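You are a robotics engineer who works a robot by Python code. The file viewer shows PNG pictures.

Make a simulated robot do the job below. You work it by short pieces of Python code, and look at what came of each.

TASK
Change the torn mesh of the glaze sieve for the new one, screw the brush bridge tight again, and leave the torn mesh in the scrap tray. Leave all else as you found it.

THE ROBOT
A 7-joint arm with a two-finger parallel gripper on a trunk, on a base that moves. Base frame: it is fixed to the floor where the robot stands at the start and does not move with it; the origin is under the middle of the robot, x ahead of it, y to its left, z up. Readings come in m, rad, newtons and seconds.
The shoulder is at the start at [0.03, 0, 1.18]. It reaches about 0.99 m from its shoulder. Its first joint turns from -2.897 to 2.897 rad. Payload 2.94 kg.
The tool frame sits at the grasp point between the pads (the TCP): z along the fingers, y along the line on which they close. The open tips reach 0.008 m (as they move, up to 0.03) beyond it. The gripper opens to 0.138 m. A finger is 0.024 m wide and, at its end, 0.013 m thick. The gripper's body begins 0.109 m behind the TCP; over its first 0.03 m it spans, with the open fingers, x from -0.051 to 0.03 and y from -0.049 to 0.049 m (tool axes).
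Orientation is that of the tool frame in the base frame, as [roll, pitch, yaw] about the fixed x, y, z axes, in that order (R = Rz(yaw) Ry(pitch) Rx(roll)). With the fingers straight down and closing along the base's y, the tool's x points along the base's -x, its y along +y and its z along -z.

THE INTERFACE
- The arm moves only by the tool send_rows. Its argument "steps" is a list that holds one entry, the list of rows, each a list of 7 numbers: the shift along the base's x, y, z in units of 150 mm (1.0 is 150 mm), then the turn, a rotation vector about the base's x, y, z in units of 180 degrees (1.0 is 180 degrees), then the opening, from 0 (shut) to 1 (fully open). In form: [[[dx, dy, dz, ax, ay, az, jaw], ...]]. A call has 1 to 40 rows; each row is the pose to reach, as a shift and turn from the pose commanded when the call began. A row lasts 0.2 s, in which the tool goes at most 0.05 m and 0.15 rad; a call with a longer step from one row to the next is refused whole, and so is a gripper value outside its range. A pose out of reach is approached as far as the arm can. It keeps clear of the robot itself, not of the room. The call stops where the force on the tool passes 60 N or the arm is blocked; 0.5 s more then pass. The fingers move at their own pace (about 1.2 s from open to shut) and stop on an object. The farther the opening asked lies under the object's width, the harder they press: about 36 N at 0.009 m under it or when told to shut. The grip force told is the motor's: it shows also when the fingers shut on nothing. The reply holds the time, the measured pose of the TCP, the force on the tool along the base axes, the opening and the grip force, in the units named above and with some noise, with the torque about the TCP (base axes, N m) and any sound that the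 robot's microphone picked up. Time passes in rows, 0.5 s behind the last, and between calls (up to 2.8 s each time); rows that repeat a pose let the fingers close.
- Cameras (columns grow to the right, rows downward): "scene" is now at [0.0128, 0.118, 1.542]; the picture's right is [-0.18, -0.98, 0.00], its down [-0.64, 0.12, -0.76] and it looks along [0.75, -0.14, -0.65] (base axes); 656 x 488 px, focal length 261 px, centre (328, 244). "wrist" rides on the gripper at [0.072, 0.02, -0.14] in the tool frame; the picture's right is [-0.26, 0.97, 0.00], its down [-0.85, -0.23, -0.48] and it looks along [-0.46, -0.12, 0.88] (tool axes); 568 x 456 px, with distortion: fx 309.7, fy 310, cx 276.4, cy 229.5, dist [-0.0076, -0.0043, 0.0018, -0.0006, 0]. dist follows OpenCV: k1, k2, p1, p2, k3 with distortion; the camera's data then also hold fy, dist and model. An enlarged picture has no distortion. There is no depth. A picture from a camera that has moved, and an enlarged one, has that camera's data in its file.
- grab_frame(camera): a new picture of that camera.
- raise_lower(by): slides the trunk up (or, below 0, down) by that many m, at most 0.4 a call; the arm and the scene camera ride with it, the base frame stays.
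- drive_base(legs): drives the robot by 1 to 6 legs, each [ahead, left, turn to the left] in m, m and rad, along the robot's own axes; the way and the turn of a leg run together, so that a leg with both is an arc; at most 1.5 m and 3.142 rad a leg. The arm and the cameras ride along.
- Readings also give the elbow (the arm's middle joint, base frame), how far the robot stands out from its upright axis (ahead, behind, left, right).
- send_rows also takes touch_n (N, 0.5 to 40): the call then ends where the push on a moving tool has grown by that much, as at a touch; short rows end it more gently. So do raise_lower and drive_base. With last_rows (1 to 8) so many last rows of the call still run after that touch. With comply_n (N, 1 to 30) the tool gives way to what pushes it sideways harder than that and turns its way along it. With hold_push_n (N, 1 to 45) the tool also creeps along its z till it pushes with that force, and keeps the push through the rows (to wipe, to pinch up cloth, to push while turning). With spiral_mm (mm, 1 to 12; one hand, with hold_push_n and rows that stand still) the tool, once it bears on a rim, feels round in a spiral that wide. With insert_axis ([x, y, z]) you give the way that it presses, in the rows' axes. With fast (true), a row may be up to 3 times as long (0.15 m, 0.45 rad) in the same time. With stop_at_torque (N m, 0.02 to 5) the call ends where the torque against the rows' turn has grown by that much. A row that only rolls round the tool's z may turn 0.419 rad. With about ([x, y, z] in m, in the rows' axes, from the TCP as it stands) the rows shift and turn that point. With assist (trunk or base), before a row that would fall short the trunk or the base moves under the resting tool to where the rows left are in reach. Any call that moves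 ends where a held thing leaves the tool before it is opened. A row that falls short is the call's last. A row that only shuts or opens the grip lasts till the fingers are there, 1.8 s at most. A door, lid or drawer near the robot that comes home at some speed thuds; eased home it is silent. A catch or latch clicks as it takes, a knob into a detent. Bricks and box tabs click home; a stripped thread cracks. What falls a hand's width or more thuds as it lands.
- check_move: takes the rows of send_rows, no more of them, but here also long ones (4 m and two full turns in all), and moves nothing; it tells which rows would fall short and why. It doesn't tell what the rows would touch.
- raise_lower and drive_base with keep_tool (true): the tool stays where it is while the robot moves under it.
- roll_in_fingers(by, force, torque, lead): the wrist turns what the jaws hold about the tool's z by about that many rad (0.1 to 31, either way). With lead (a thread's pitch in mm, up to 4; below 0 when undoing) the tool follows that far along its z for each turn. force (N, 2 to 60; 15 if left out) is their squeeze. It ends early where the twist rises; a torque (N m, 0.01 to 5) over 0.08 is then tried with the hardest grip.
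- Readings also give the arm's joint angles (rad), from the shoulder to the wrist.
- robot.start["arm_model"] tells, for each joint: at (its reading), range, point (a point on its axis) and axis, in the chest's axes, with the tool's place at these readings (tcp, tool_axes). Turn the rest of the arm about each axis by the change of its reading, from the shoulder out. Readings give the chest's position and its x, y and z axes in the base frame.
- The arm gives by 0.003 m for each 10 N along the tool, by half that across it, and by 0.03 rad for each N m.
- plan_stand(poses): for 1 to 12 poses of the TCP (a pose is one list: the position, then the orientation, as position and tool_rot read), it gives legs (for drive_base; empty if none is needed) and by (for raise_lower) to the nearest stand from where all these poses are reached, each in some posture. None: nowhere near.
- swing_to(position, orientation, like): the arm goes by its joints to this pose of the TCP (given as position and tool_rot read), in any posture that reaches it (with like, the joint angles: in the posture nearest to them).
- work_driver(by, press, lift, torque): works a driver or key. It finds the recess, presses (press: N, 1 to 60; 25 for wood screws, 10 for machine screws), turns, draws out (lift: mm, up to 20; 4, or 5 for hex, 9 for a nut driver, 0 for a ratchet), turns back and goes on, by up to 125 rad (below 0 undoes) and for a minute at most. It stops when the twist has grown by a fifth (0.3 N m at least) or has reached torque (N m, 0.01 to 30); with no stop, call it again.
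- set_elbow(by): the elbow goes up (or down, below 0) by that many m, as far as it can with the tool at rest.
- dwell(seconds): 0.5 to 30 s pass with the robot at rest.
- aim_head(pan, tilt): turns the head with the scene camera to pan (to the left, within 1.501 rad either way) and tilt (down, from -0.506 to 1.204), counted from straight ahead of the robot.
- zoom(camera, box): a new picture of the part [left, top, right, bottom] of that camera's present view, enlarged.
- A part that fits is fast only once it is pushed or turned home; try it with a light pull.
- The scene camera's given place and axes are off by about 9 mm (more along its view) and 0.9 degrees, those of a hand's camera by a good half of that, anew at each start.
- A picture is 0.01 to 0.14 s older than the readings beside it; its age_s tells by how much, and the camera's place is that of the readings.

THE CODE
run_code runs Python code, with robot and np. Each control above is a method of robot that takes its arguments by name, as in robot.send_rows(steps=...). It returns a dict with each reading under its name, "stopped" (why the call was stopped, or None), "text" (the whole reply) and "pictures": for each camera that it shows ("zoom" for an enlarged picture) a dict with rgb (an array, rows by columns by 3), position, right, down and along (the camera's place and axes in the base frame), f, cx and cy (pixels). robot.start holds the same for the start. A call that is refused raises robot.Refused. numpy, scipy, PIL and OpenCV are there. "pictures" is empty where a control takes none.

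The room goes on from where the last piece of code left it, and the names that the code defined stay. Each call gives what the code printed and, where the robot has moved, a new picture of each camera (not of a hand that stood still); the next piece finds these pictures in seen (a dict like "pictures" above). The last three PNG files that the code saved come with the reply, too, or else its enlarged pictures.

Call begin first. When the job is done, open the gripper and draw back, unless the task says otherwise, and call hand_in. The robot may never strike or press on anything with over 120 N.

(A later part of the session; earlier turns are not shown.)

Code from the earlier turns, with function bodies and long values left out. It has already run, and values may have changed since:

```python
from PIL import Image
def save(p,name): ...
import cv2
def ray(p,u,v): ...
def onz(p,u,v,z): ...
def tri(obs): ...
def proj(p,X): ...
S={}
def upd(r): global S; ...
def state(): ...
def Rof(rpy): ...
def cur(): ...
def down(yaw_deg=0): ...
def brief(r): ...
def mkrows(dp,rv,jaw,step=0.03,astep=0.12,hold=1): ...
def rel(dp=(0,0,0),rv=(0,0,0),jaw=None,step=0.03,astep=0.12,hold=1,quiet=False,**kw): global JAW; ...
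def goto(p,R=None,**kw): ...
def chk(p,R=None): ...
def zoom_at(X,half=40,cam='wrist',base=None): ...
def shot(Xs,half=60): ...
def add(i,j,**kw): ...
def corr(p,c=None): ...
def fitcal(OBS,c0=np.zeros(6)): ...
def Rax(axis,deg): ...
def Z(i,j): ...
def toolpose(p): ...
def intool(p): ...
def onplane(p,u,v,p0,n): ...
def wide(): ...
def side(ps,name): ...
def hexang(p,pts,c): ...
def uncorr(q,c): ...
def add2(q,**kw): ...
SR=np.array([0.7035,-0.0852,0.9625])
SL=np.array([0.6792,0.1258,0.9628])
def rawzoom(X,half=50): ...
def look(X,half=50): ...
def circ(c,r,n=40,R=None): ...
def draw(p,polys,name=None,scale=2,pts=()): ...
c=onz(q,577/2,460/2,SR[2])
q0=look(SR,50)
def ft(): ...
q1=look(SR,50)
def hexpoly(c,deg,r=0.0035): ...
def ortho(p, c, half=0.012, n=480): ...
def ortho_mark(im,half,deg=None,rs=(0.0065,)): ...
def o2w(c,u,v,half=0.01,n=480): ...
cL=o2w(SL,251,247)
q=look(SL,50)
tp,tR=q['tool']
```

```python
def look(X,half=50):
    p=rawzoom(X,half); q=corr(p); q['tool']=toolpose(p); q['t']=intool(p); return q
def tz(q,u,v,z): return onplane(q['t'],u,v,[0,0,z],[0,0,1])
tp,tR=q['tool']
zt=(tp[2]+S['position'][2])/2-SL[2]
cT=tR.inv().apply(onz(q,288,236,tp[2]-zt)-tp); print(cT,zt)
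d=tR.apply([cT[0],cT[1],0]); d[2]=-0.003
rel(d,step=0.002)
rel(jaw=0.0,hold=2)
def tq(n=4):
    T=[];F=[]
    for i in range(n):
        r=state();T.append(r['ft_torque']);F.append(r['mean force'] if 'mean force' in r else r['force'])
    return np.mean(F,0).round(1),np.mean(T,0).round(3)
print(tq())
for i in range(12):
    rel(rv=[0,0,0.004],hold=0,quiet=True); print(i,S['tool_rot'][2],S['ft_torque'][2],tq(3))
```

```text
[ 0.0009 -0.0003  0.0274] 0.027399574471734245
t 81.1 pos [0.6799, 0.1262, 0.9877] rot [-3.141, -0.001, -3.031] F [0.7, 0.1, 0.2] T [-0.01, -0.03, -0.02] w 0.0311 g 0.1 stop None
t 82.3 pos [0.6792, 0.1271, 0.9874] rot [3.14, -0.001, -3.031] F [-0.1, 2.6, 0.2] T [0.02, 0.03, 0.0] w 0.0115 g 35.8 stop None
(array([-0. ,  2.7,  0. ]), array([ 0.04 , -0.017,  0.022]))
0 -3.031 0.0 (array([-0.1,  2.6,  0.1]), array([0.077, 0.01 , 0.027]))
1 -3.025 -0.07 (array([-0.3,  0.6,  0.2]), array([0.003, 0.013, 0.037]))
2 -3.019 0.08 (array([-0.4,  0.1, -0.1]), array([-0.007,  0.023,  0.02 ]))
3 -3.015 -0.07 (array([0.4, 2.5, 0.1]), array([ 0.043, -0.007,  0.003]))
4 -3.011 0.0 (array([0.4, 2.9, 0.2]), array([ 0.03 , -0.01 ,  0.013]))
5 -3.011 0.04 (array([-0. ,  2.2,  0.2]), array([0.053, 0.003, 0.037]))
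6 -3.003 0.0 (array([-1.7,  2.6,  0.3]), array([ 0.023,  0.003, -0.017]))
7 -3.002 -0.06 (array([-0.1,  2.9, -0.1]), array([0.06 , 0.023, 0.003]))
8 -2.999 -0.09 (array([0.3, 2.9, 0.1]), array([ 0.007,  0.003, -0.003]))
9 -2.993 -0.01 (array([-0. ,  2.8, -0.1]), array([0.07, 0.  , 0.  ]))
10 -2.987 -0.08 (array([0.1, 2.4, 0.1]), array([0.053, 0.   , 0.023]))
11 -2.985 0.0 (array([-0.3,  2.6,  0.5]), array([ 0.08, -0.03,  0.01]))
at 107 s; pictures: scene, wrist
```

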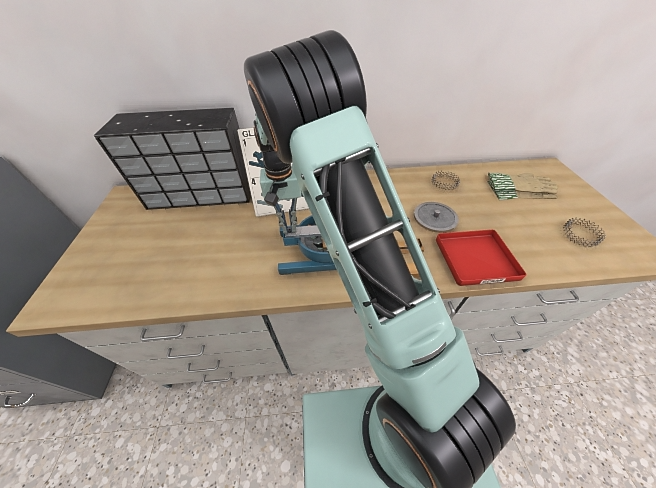

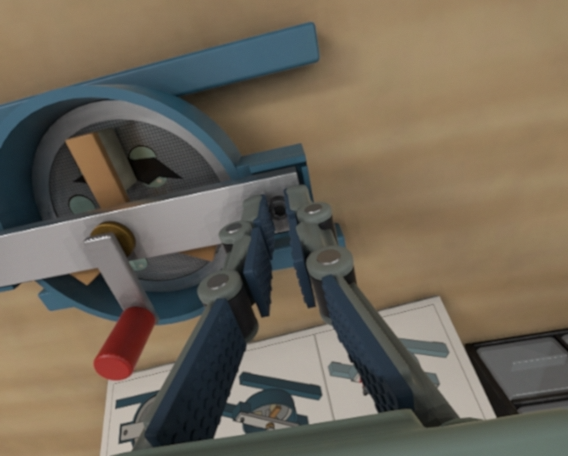

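```python
q0=look(SL,50)
r=rel(rv=[0,0,0.35],astep=0.02,hold=0,stop_at_torque=0.15); print(r['text']); print(tq())
q1=look(SL,50)
Image.fromarray(np.hstack([ortho_mark(ortho(x,SL,0.01),0.01,7) for x in (q0,q1)])).save('a.png')
```

```text
t 113.6 pos [0.6791, 0.1275, 0.9874] rot [-3.14, 0.0, -2.634] F [-0.1, 2.6, -0.5] T [-0.02, 0.02, -0.03] w 0.0115 g 35.8 stop None
time: 113.6
position: [0.6791, 0.1275, 0.9874]
tool_rot: [-3.14, 0.0, -2.634]
force: [-0.1, 2.6, -0.5]
ft_torque: [-0.02, 0.02, -0.03]
width: 0.0115
grip_force: 35.8
joint angles: [-0.457, 0.703, -0.152, 1.485, 0.12, 0.963, -0.115]
elbow: [0.4008, 0.0052, 1.4338]
joints allow a turn about the tool's z of: [3.665, -3.491]
trunk travel left (down, up): [-0.4, 0.054]
robot x, y, heading: [0.1494, -0.1338, 0.118]
stands out: [0.612, 0.283, 0.283, 0.283]
chest position: [0.1492, -0.1336, 1.1787]
chest axes: [[0.9932, 0.1168, 0.0], [-0.1168, 0.9932, -0.0003], [0.0, 0.0003, 1.0]]
head pan, tilt: [-0.099, 0.852]
(array([-0.1,  2.7,  0. ]), array([ 0.032, -0.01 ,  0.005]))
at 116 s; pictures: scene, wrist, a.png
```

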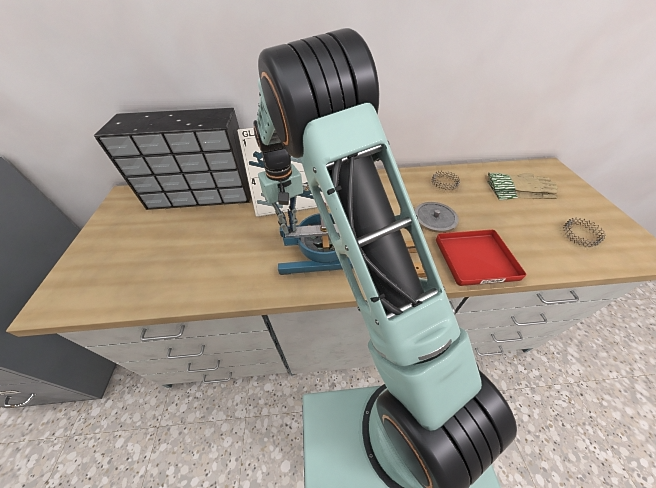

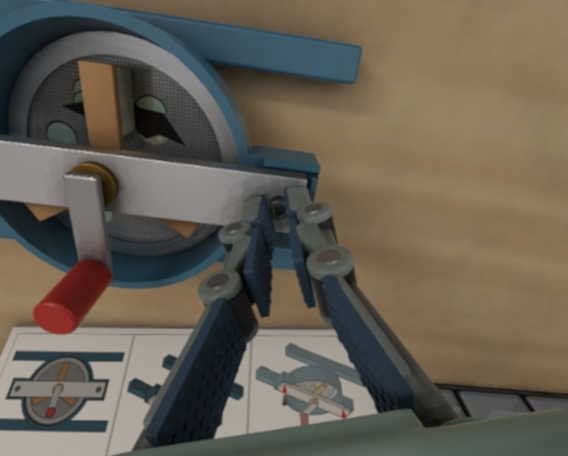

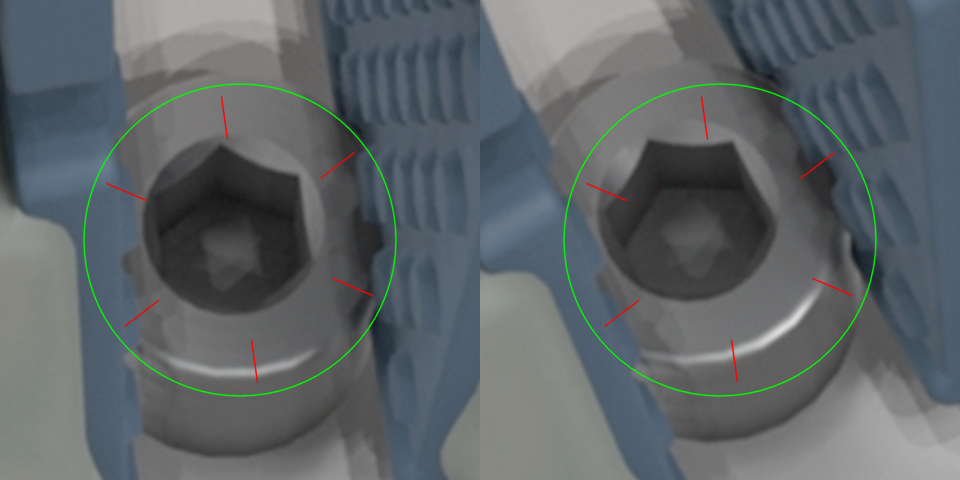

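```python
rel(jaw=0.16,hold=0)
rel(rv=[0,0,-0.4],astep=0.1)
r=upd(robot.roll_in_fingers(by=-6.3,force=20,lead=-1.25)); print(r['text'])
state(); q=look(SL,50); save(q,'a.png')
```

```text
t 116.2 pos [0.6809, 0.1258, 0.987] rot [-3.141, -0.001, -2.634] F [0.6, 0.3, -0.2] T [0.01, -0.02, 0.03] w 0.0215 g 0.2 stop None
t 117.6 pos [0.6818, 0.1266, 0.9876] rot [-3.141, 0.0, -3.029] F [-0.2, 0.0, 0.5] T [0.03, -0.03, 0.02] w 0.0215 g 0.1 stop None
time: 138.7
position: [0.6793, 0.1269, 0.9891]
tool_rot: [3.135, -0.002, 0.132]
force: [-0.1, 0.3, 0.6]
mean force: [-0.18, 0.01, -0.01]
ft_torque: [0.01, 0.01, 0.0]
width: 0.0204
grip_force: 0.1
joint angles: [0.021, 0.77, 0.581, 1.489, -0.471, 1.026, -2.478]
elbow: [0.4463, -0.0864, 1.4167]
trunk travel left (down, up): [-0.399, 0.055]
robot x, y, heading: [0.1494, -0.1338, 0.118]
stands out: [0.654, 0.283, 0.283, 0.283]
chest position: [0.1489, -0.1319, 1.1791]
chest axes: [[0.9932, 0.1168, 0.0], [-0.1168, 0.9932, 0.0], [0.0, 0.0, 1.0]]
head pan, tilt: [-0.099, 0.852]
fingers rolled: -6.301
strokes: 3
at 139 s; pictures: scene, wrist, a.png
```

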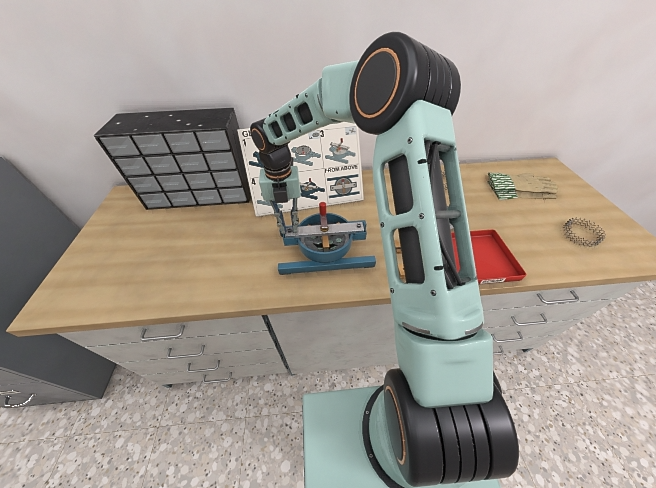

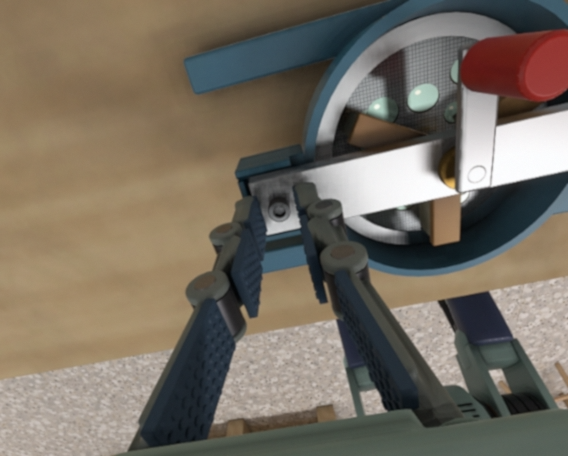

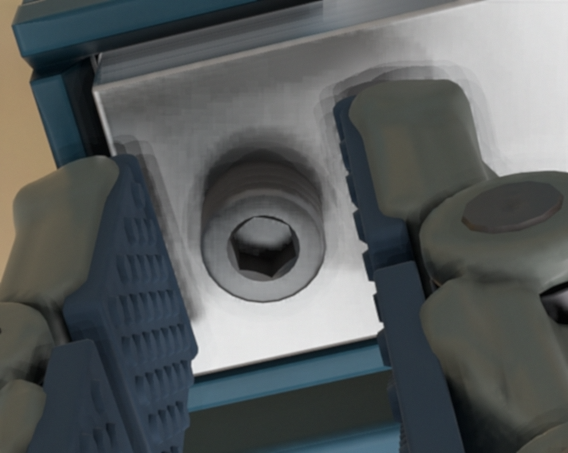

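```python
def scz(X,half=28):
    return zoom_at(X,half,cam='scene')
s0=scz(SL)
r=upd(robot.roll_in_fingers(by=-19,force=20,lead=-1.25)); print(r['text'])
s1=scz(SL)
side([s0,s1],'a.png')
```

```text
time: 202.8
position: [0.6793, 0.1269, 0.9926]
tool_rot: [3.126, -0.006, 0.669]
force: [0.0, 0.4, 0.1]
mean force: [0.08, -0.23, -0.32]
ft_torque: [0.0, -0.03, 0.03]
width: 0.0186
grip_force: 0.1
joint angles: [0.127, 0.822, 0.766, 1.497, -0.635, 1.073, -2.904]
elbow: [0.459, -0.1082, 1.4074]
trunk travel left (down, up): [-0.399, 0.055]
robot x, y, heading: [0.1494, -0.1338, 0.118]
stands out: [0.648, 0.283, 0.283, 0.283]
chest position: [0.1489, -0.1319, 1.1791]
chest axes: [[0.9932, 0.1168, 0.0], [-0.1168, 0.9932, 0.0], [0.0, 0.0, 1.0]]
head pan, tilt: [-0.099, 0.852]
fingers rolled: -16.232
strokes: 6
at 203 s; pictures: scene, wrist, a.png
```

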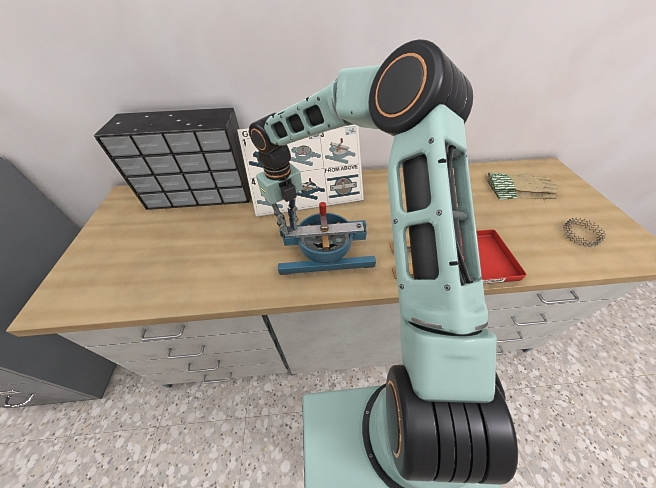

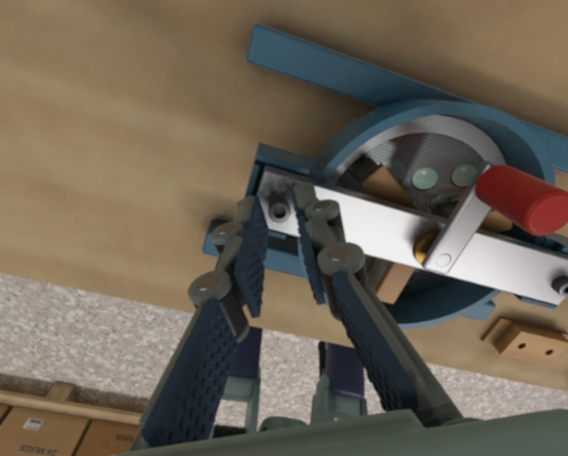

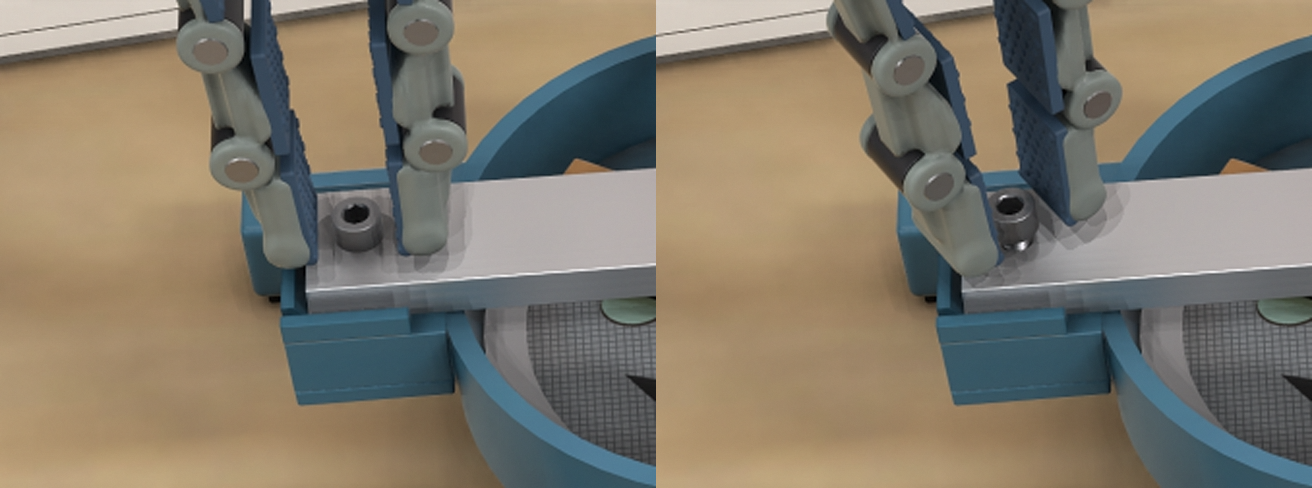

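```python
def short(r):
    brief(r); print([l for l in r['text'].split('\n')[13:] if not l.startswith(('chest','head pan'))])
r=upd(robot.roll_in_fingers(by=-16,force=20,lead=-1.25)); short(r)
s1=scz(SL); save(s1,'a.png')
```

```text
t 229.2 pos [0.6798, 0.1263, 0.9989] rot [3.128, -0.009, 0.671] F [-0.4, 0.5, -0.4] T [0.02, 0.0, 0.01] w 0.0116 g 35.9 stop it has come off its thread and is still held
['fingers rolled: -6.283', 'strokes: 3', 'stopped: it has come off its thread and is still held']
at 229 s; pictures: scene, wrist, a.png
```

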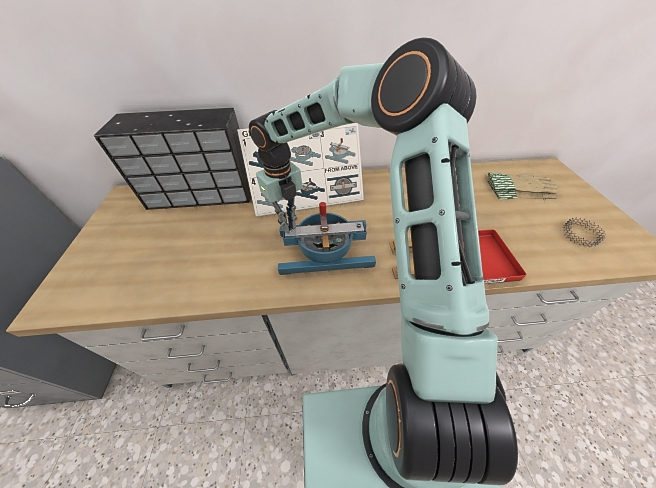

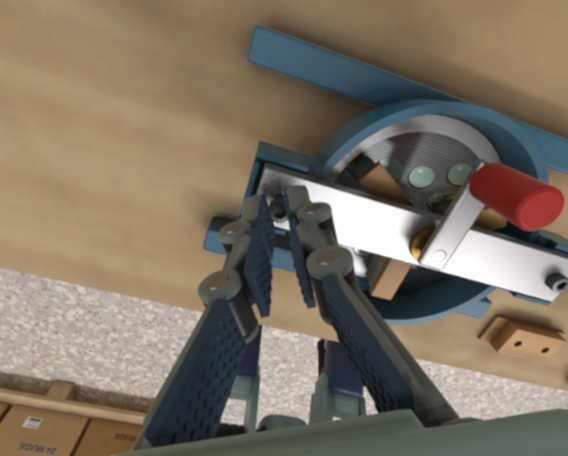

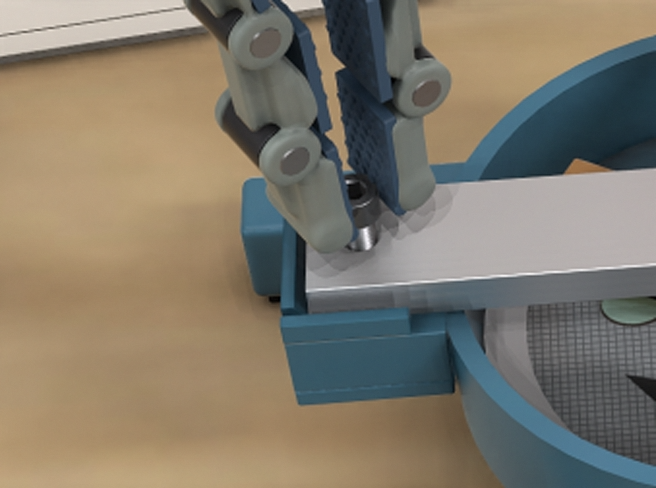

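```python
JAW=0.0
rel([0,0,0.025],step=0.003,touch_n=8)
s1=scz(SL+[0,0,0.02]); 
rel([0,0,0.07])
rel(rv=[0,0,-3.68],astep=0.14); state()
q=look(np.array(S['position'])-[0,0,0.035],50)
s2=scz(np.array(S['position'])-[0,0,0.035])
side([s1,q],'a.png'); save(s2,'b.png')
```

```text
t 231.4 pos [0.6804, 0.1264, 1.0231] rot [3.128, -0.009, 0.671] F [0.1, -0.8, -0.5] T [0.03, 0.0, 0.01] w 0.0116 g 35.8 stop None
t 232.7 pos [0.6794, 0.1262, 1.0935] rot [3.128, -0.009, 0.671] F [0.4, 0.1, -0.6] T [0.03, -0.01, 0.0] w 0.0116 g 35.7 stop None
t 238.7 pos [0.6802, 0.1269, 1.0925] rot [3.127, -0.007, -3.005] F [-0.6, 0.3, 0.1] T [-0.01, 0.0, 0.0] w 0.0116 g 35.2 stop None
at 239 s; pictures: scene, wrist, a.png, b.png
```

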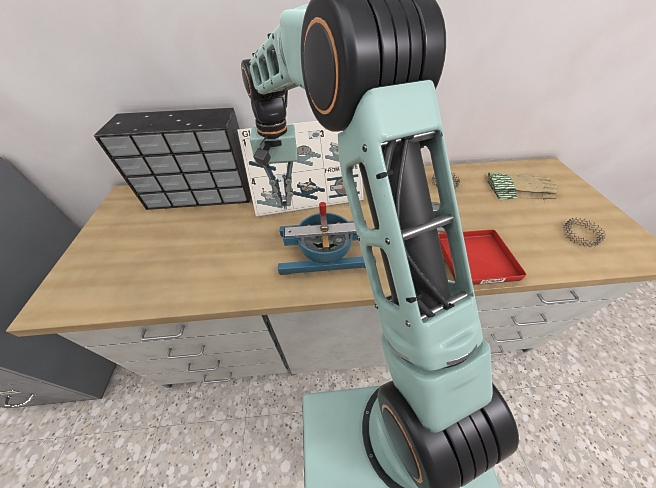

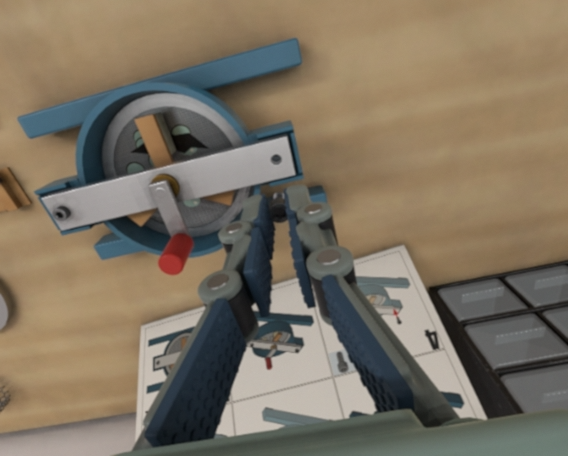

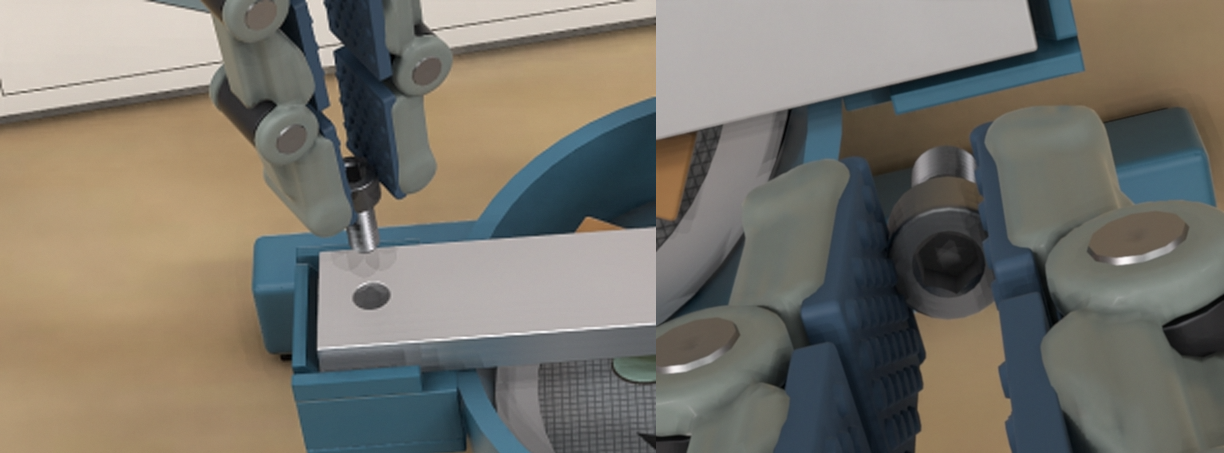

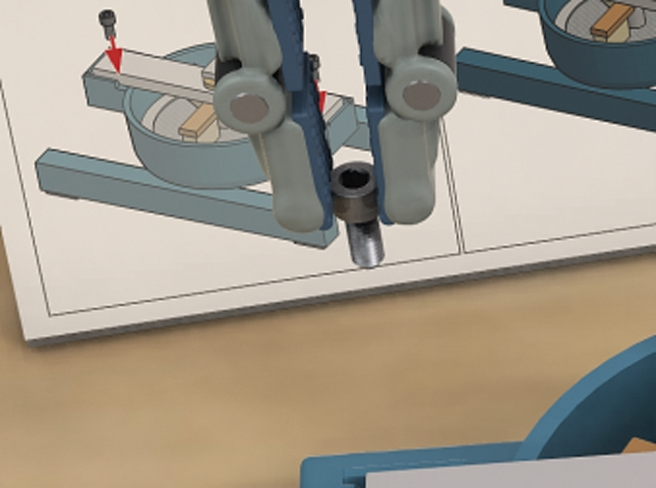

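```python
HL=np.array([0.5964,-0.2212,0.882]); HR=np.array([0.6012,-0.2608,0.882])
hT=tz(q,289,262,0.0245); print(hT)
goto([HL[0],HL[1],1.08],down(7))
goto([HL[0],HL[1],0.945],down(7)); state()
q=look(HL,50); tp,tR=q['tool']; print(tp,S['position'])
def drawT(q,polys,name=None,scale=2,pts=()): return draw(q['t'],polys,name,scale,pts)
drawT(q,[circ(hT,0.0065),circ(hT+[0,0,0.024],0.004),circ(np.r_[hT[:2],tp[2]-HL[2]],0.0048)],'a.png')
```

```text
[-0.0011 -0.0007  0.0245]
t 242.2 pos [0.5931, -0.221, 1.0799] rot [-3.139, -0.004, -3.021] F [-0.5, -0.1, -0.2] T [-0.03, 0.02, -0.01] w 0.0116 g 35.5 stop None
t 243.6 pos [0.5982, -0.2203, 0.9444] rot [-3.138, 0.004, -3.024] F [-0.4, -1.1, 0.1] T [0.01, -0.02, -0.02] w 0.0116 g 35.4 stop None
[ 0.5978 -0.2211  0.9439] [0.5985, -0.2203, 0.9445]
at 244 s; pictures: scene, wrist, a.png
```

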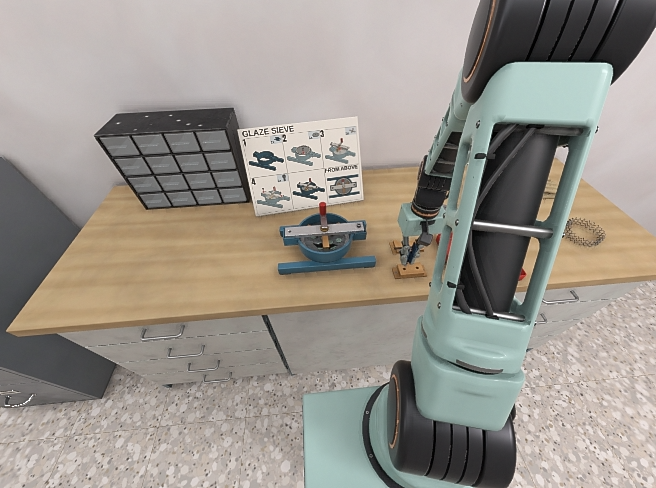

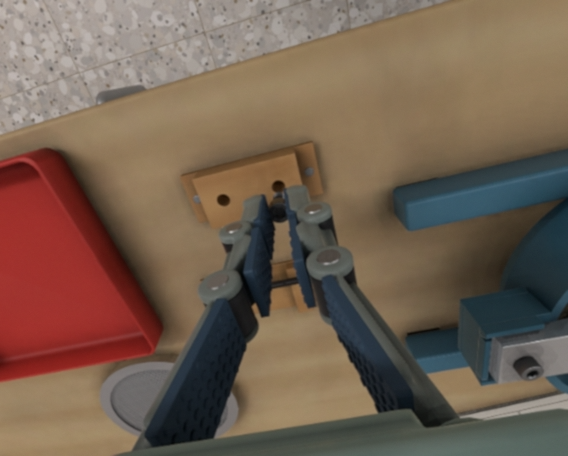

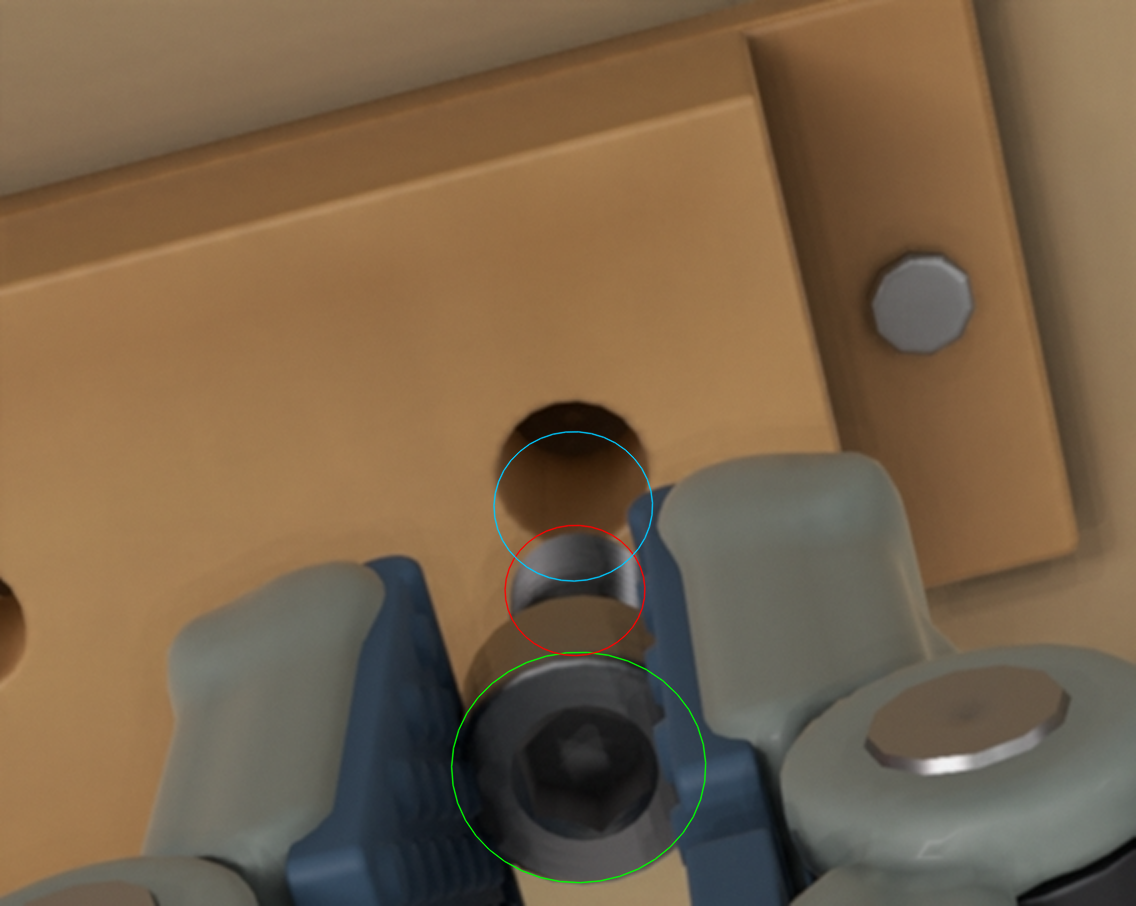

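```python
hT=tz(q,586/2,772/2,0.0245); holeT=tz(q,573/2,475/2,0.9442-HL[2]); print(hT,holeT)
d=tR.apply(holeT-hT); d[2]=-0.009; print(d)
rel(d,step=0.003); state()
q=look(HL,50); tp,tR=q['tool']; print(tp,S['position'])
drawT(q,[circ(hT,0.0065),circ(hT+[0,0,0.0235],0.0038),circ(np.r_[hT[:2],(tp[2]+S['position'][2])/2-HL[2]],0.0048)],'a.png')
```

```text
[-0.0014 -0.0004  0.0245] [ 0.0007 -0.0002  0.0622]
[-0.0019 -0.0002 -0.009 ]
t 245.2 pos [0.5972, -0.2213, 0.9375] rot [-3.138, 0.004, -3.024] F [-0.1, -0.1, -0.9] T [0.01, 0.0, -0.02] w 0.0116 g 35.6 stop None
[ 0.5964 -0.221   0.9369] [0.5971, -0.2212, 0.9379]
at 246 s; pictures: scene, wrist, a.png
```

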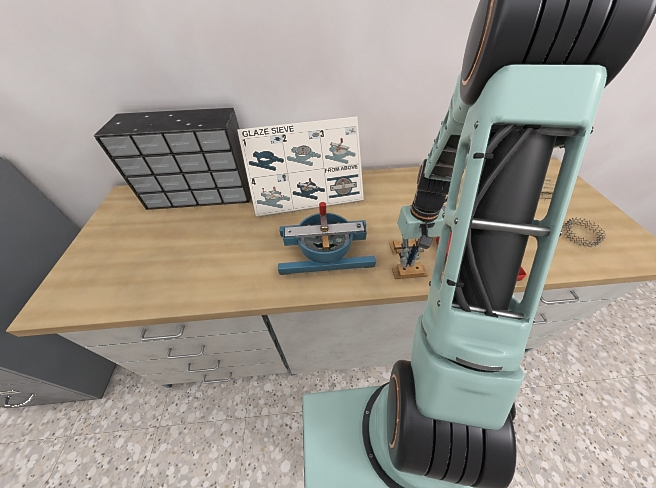

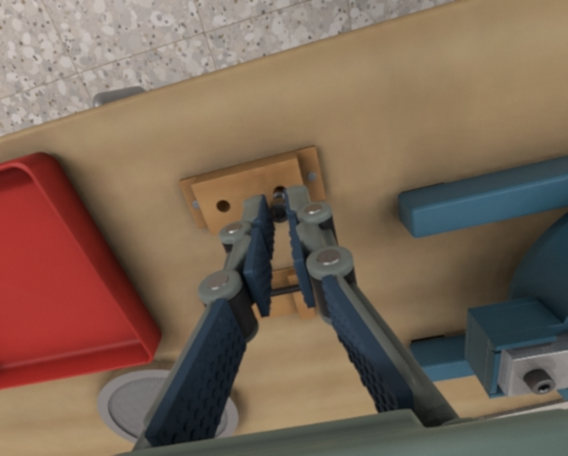

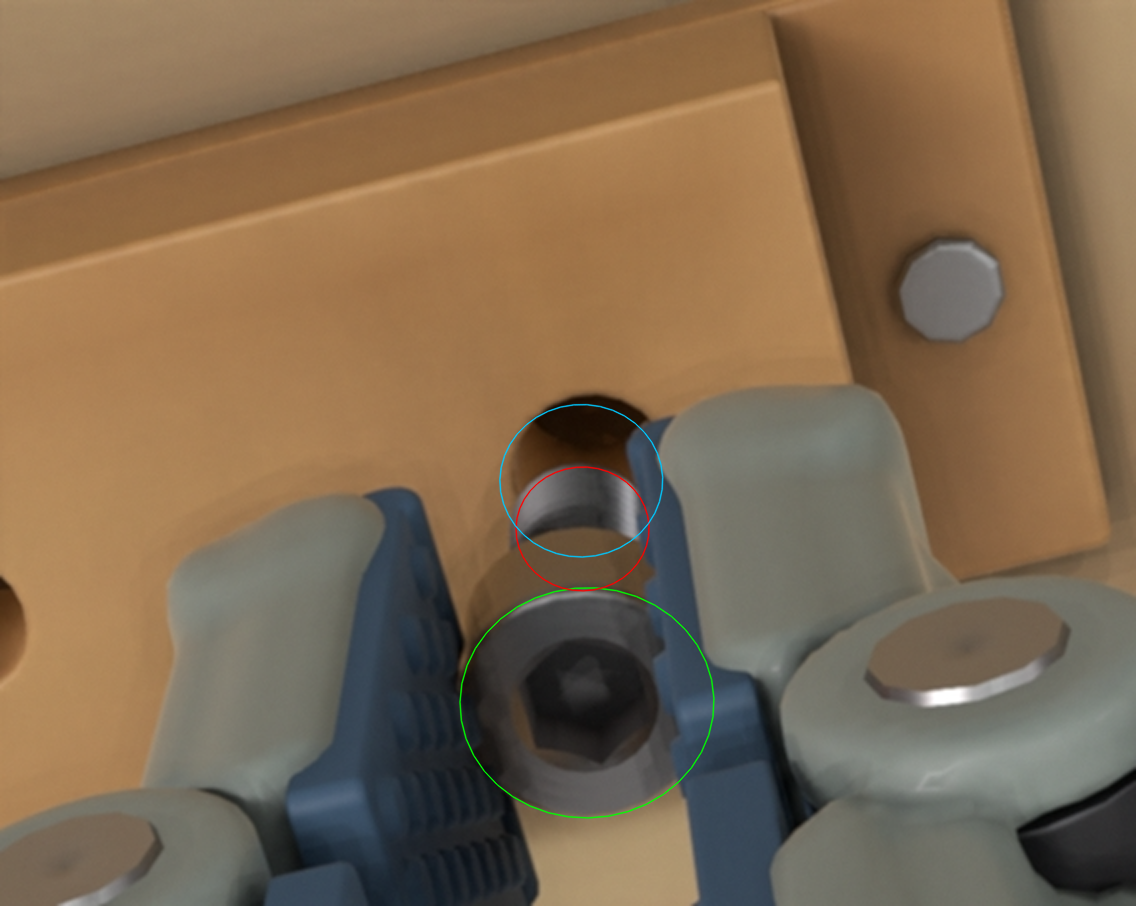

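```python
rel([-0.0005,0.0004,-0.002],hold=0)
r=rel([0,0,-0.024],step=0.0015,hold=0,touch_n=4); print(tq(2))
q=look(HL,50); print(q['tool'][0],S['position']); save(q,'a.png')
```

```text
t 246.3 pos [0.596, -0.221, 0.9345] rot [-3.138, 0.004, -3.024] F [1.0, 0.6, -0.5] T [-0.02, -0.01, 0.0] w 0.0116 g 35.6 stop None
t 250.0 pos [0.5974, -0.2212, 0.915] rot [-3.138, 0.004, -3.024] F [0.0, 0.2, 0.3] T [0.01, -0.01, 0.01] w 0.0116 g 36.0 stop stopped in row 16: the force on the tool changed by as much as was asked; the commanded pose now lies on the row's line, as far along as the tool got
(array([-0.2,  0.1,  0.7]), array([-0.005, -0.015,  0.01 ]))
[ 0.5951 -0.2221  0.9138] [0.5974, -0.2212, 0.915]
at 251 s; pictures: scene, wrist, a.png
```

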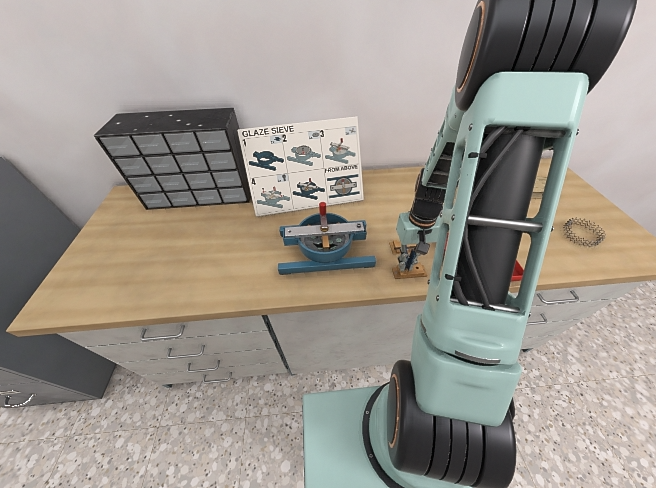

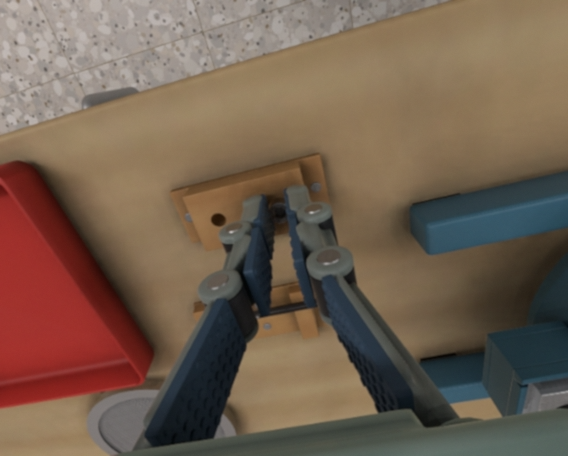

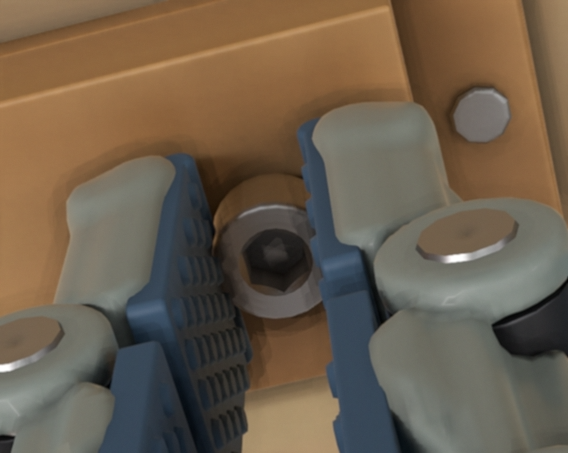

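```python
rel(jaw=0.16,hold=0)
rel([0,0,0.03],step=0.01); state()
qa=look(HL,50)
goto([0.62,-0.2,1.06],down(6.6))
goto([SR[0],SR[1],1.05],down(6.6),jaw=0.2)
goto([SR[0],SR[1],0.995],down(6.6)); state()
q=look(SR,50); tp,tR=q['tool']; print(tp,S['position'])
side([qa,q],'a.png')
Image.fromarray(ortho_mark(ortho(q,SR,0.01),0.01,16)).save('b.png')
```

```text
t 251.5 pos [0.5974, -0.2213, 0.9151] rot [3.137, 0.003, -3.025] F [0.2, 0.1, -0.2] T [-0.01, -0.02, -0.01] w 0.0214 g 0.0 stop None
t 252.5 pos [0.5969, -0.22, 0.9464] rot [3.137, 0.005, -3.023] F [0.3, 0.2, 0.3] T [0.0, 0.0, -0.02] w 0.0214 g 0.1 stop None
t 254.4 pos [0.6207, -0.2007, 1.0578] rot [-3.139, 0.002, -3.024] F [-0.7, 0.4, 0.5] T [0.0, -0.02, -0.02] w 0.0214 g 0.0 stop None
t 256.0 pos [0.7031, -0.0853, 1.0515] rot [-3.138, 0.001, -3.024] F [0.4, -0.3, 0.1] T [0.01, -0.02, -0.01] w 0.0275 g 0.1 stop None
t 256.9 pos [0.7022, -0.0855, 0.9954] rot [3.138, -0.004, -3.029] F [-0.5, -0.5, 0.4] T [-0.02, -0.01, 0.02] w 0.0275 g 0.1 stop None
[ 0.7029 -0.0853  0.9949] [0.7023, -0.0856, 0.9956]
at 257 s; pictures: scene, wrist, a.png, b.png
```

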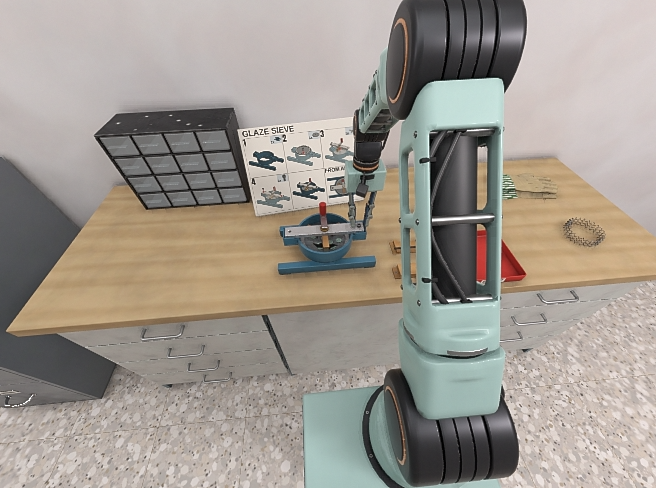

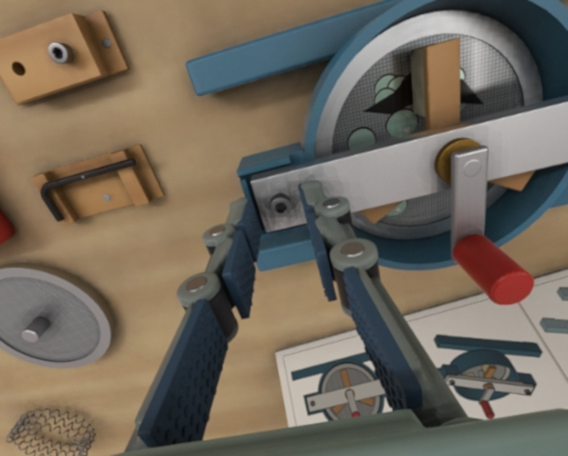

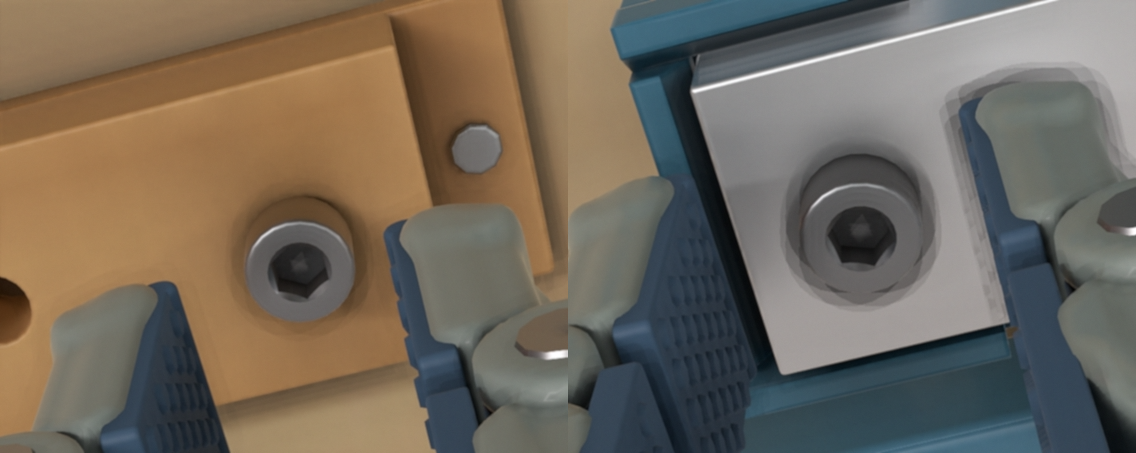

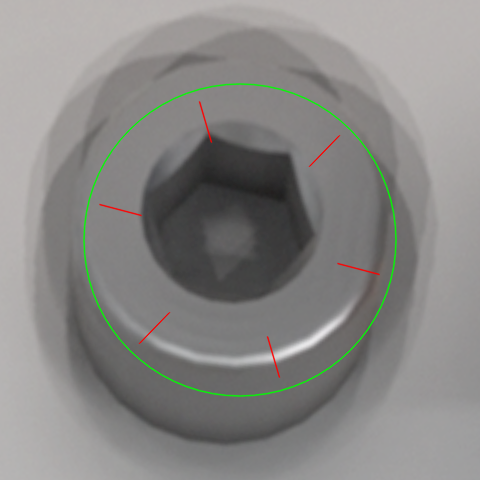

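```python
AX=np.array([-0.001,-0.0005,0.0245])
cR=o2w(SR,232,211); print(cR)
d=cR-(tp+tR.apply(AX)); d[2]=0.9872-(tp[2]+S['position'][2])/2; print(d)
rel(d,step=0.002,touch_n=5)
r=upd(robot.roll_in_fingers(by=-16,force=20,lead=-1.25)); short(r)
s1=scz(SR); save(s1,'a.png')
```

```text
[ 0.7047 -0.0849  0.9625]
[ 0.0008  0.0007 -0.0081]
t 258.7 pos [0.7043, -0.0844, 0.9863] rot [3.138, -0.004, -3.029] F [0.3, 0.2, 0.2] T [0.01, -0.01, 0.02] w 0.0275 g 0.0 stop None
t 321.8 pos [0.7035, -0.0828, 0.9903] rot [3.134, 0.006, 0.308] F [-0.3, -0.7, 0.9] T [-0.03, -0.01, 0.0] w 0.0194 g 0.0 stop None
['fingers rolled: -15.9', 'strokes: 7']
at 322 s; pictures: scene, wrist, a.png
```

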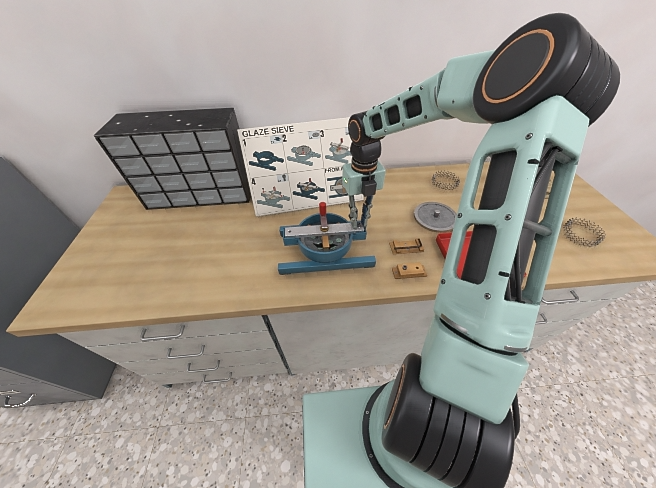

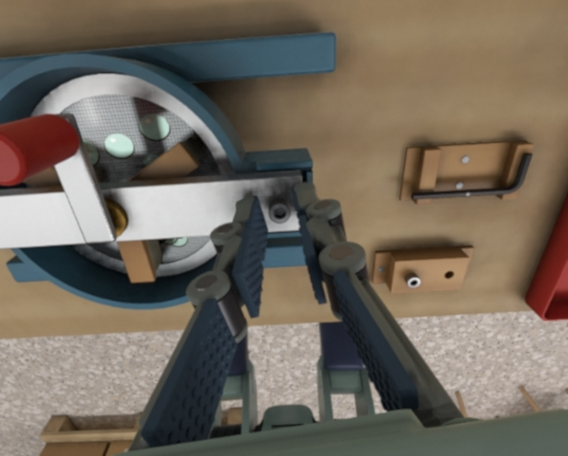

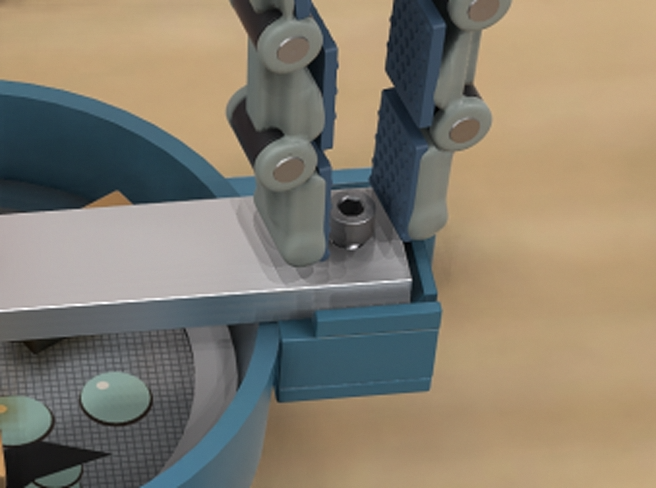

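```python
r=upd(robot.roll_in_fingers(by=-16,force=20,lead=-1.25)); short(r)
s1=scz(SR); save(s1,'a.png')
```

```text
t 372.1 pos [0.7015, -0.0847, 0.9987] rot [3.123, 0.005, 0.31] F [0.0, -0.8, 0.7] T [0.01, -0.01, 0.02] w 0.0115 g 36.0 stop it has come off its thread and is still held
['fingers rolled: -12.566', 'strokes: 5', 'stopped: it has come off its thread and is still held']
at 372 s; pictures: scene, wrist, a.png
```

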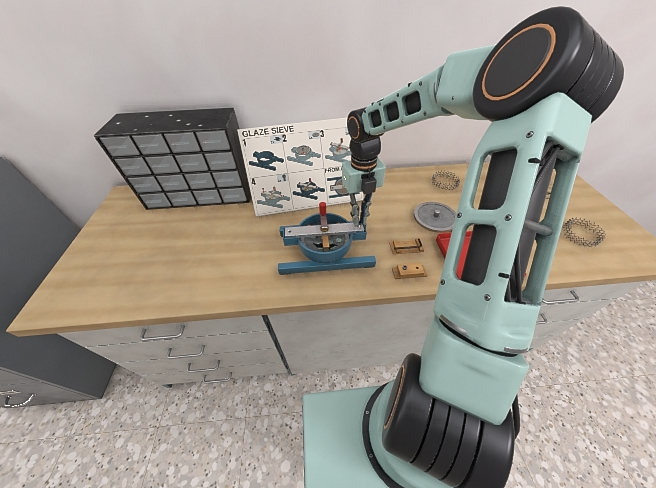

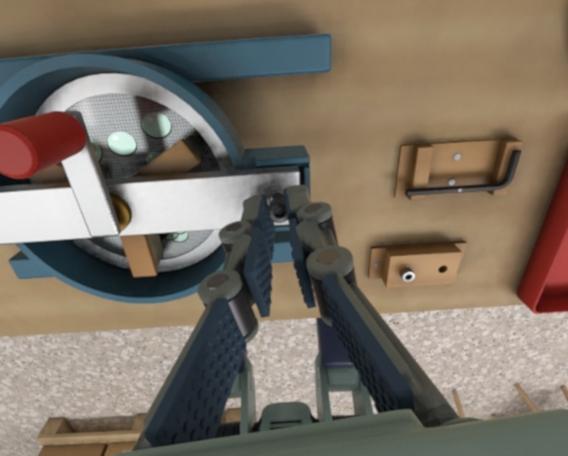

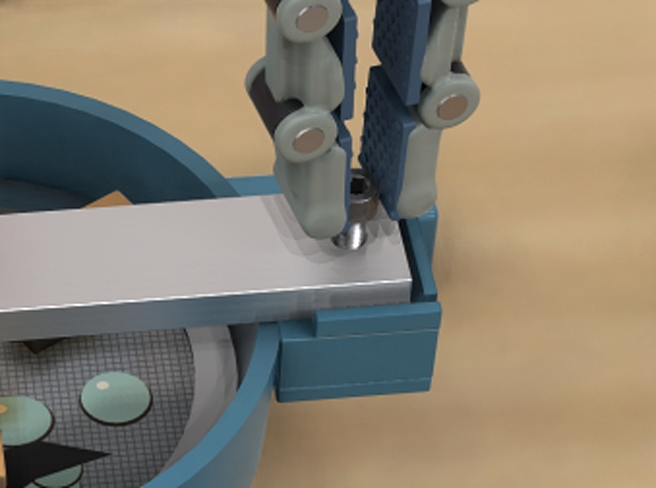

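```python
JAW=0.0
rel([0,0,0.025],step=0.003,touch_n=8)
rel([0,0,0.04])
rel(rv=[0,0,-3.33],astep=0.14)
goto([HR[0],HR[1],1.04],down(7))
goto([HR[0],HR[1],0.942],down(7)); state()
q=look(HR,50); tp,tR=q['tool']; print(tp,S['position'])
drawT(q,[circ(hT,0.0065),circ(hT+[0,0,0.0235],0.0038),circ(np.r_[hT[:2],(tp[2]+S['position'][2])/2-HL[2]],0.0048)],'a.png')
```

```text
t 374.3 pos [0.7039, -0.0834, 1.0247] rot [3.123, 0.003, 0.31] F [0.2, -0.2, 0.1] T [-0.04, 0.0, 0.01] w 0.0115 g 36.2 stop None
t 375.3 pos [0.7044, -0.0816, 1.0627] rot [3.123, 0.005, 0.31] F [-1.1, 0.4, -0.2] T [0.03, 0.02, 0.02] w 0.0115 g 35.6 stop None
t 380.4 pos [0.7032, -0.0832, 1.0637] rot [3.125, 0.008, -3.02] F [-0.4, -1.1, 0.3] T [-0.05, 0.03, 0.02] w 0.0115 g 35.8 stop None
t 382.4 pos [0.6018, -0.2601, 1.0377] rot [3.141, -0.007, -3.018] F [0.9, -0.7, 0.5] T [-0.01, 0.02, 0.02] w 0.0115 g 35.8 stop None
t 383.6 pos [0.6004, -0.2638, 0.9428] rot [3.141, 0.002, -3.017] F [-0.3, -0.7, -0.3] T [-0.01, -0.03, 0.01] w 0.0115 g 35.6 stop None
[ 0.6006 -0.2644  0.9436] [0.6007, -0.2638, 0.943]
at 384 s; pictures: scene, wrist, a.png
```

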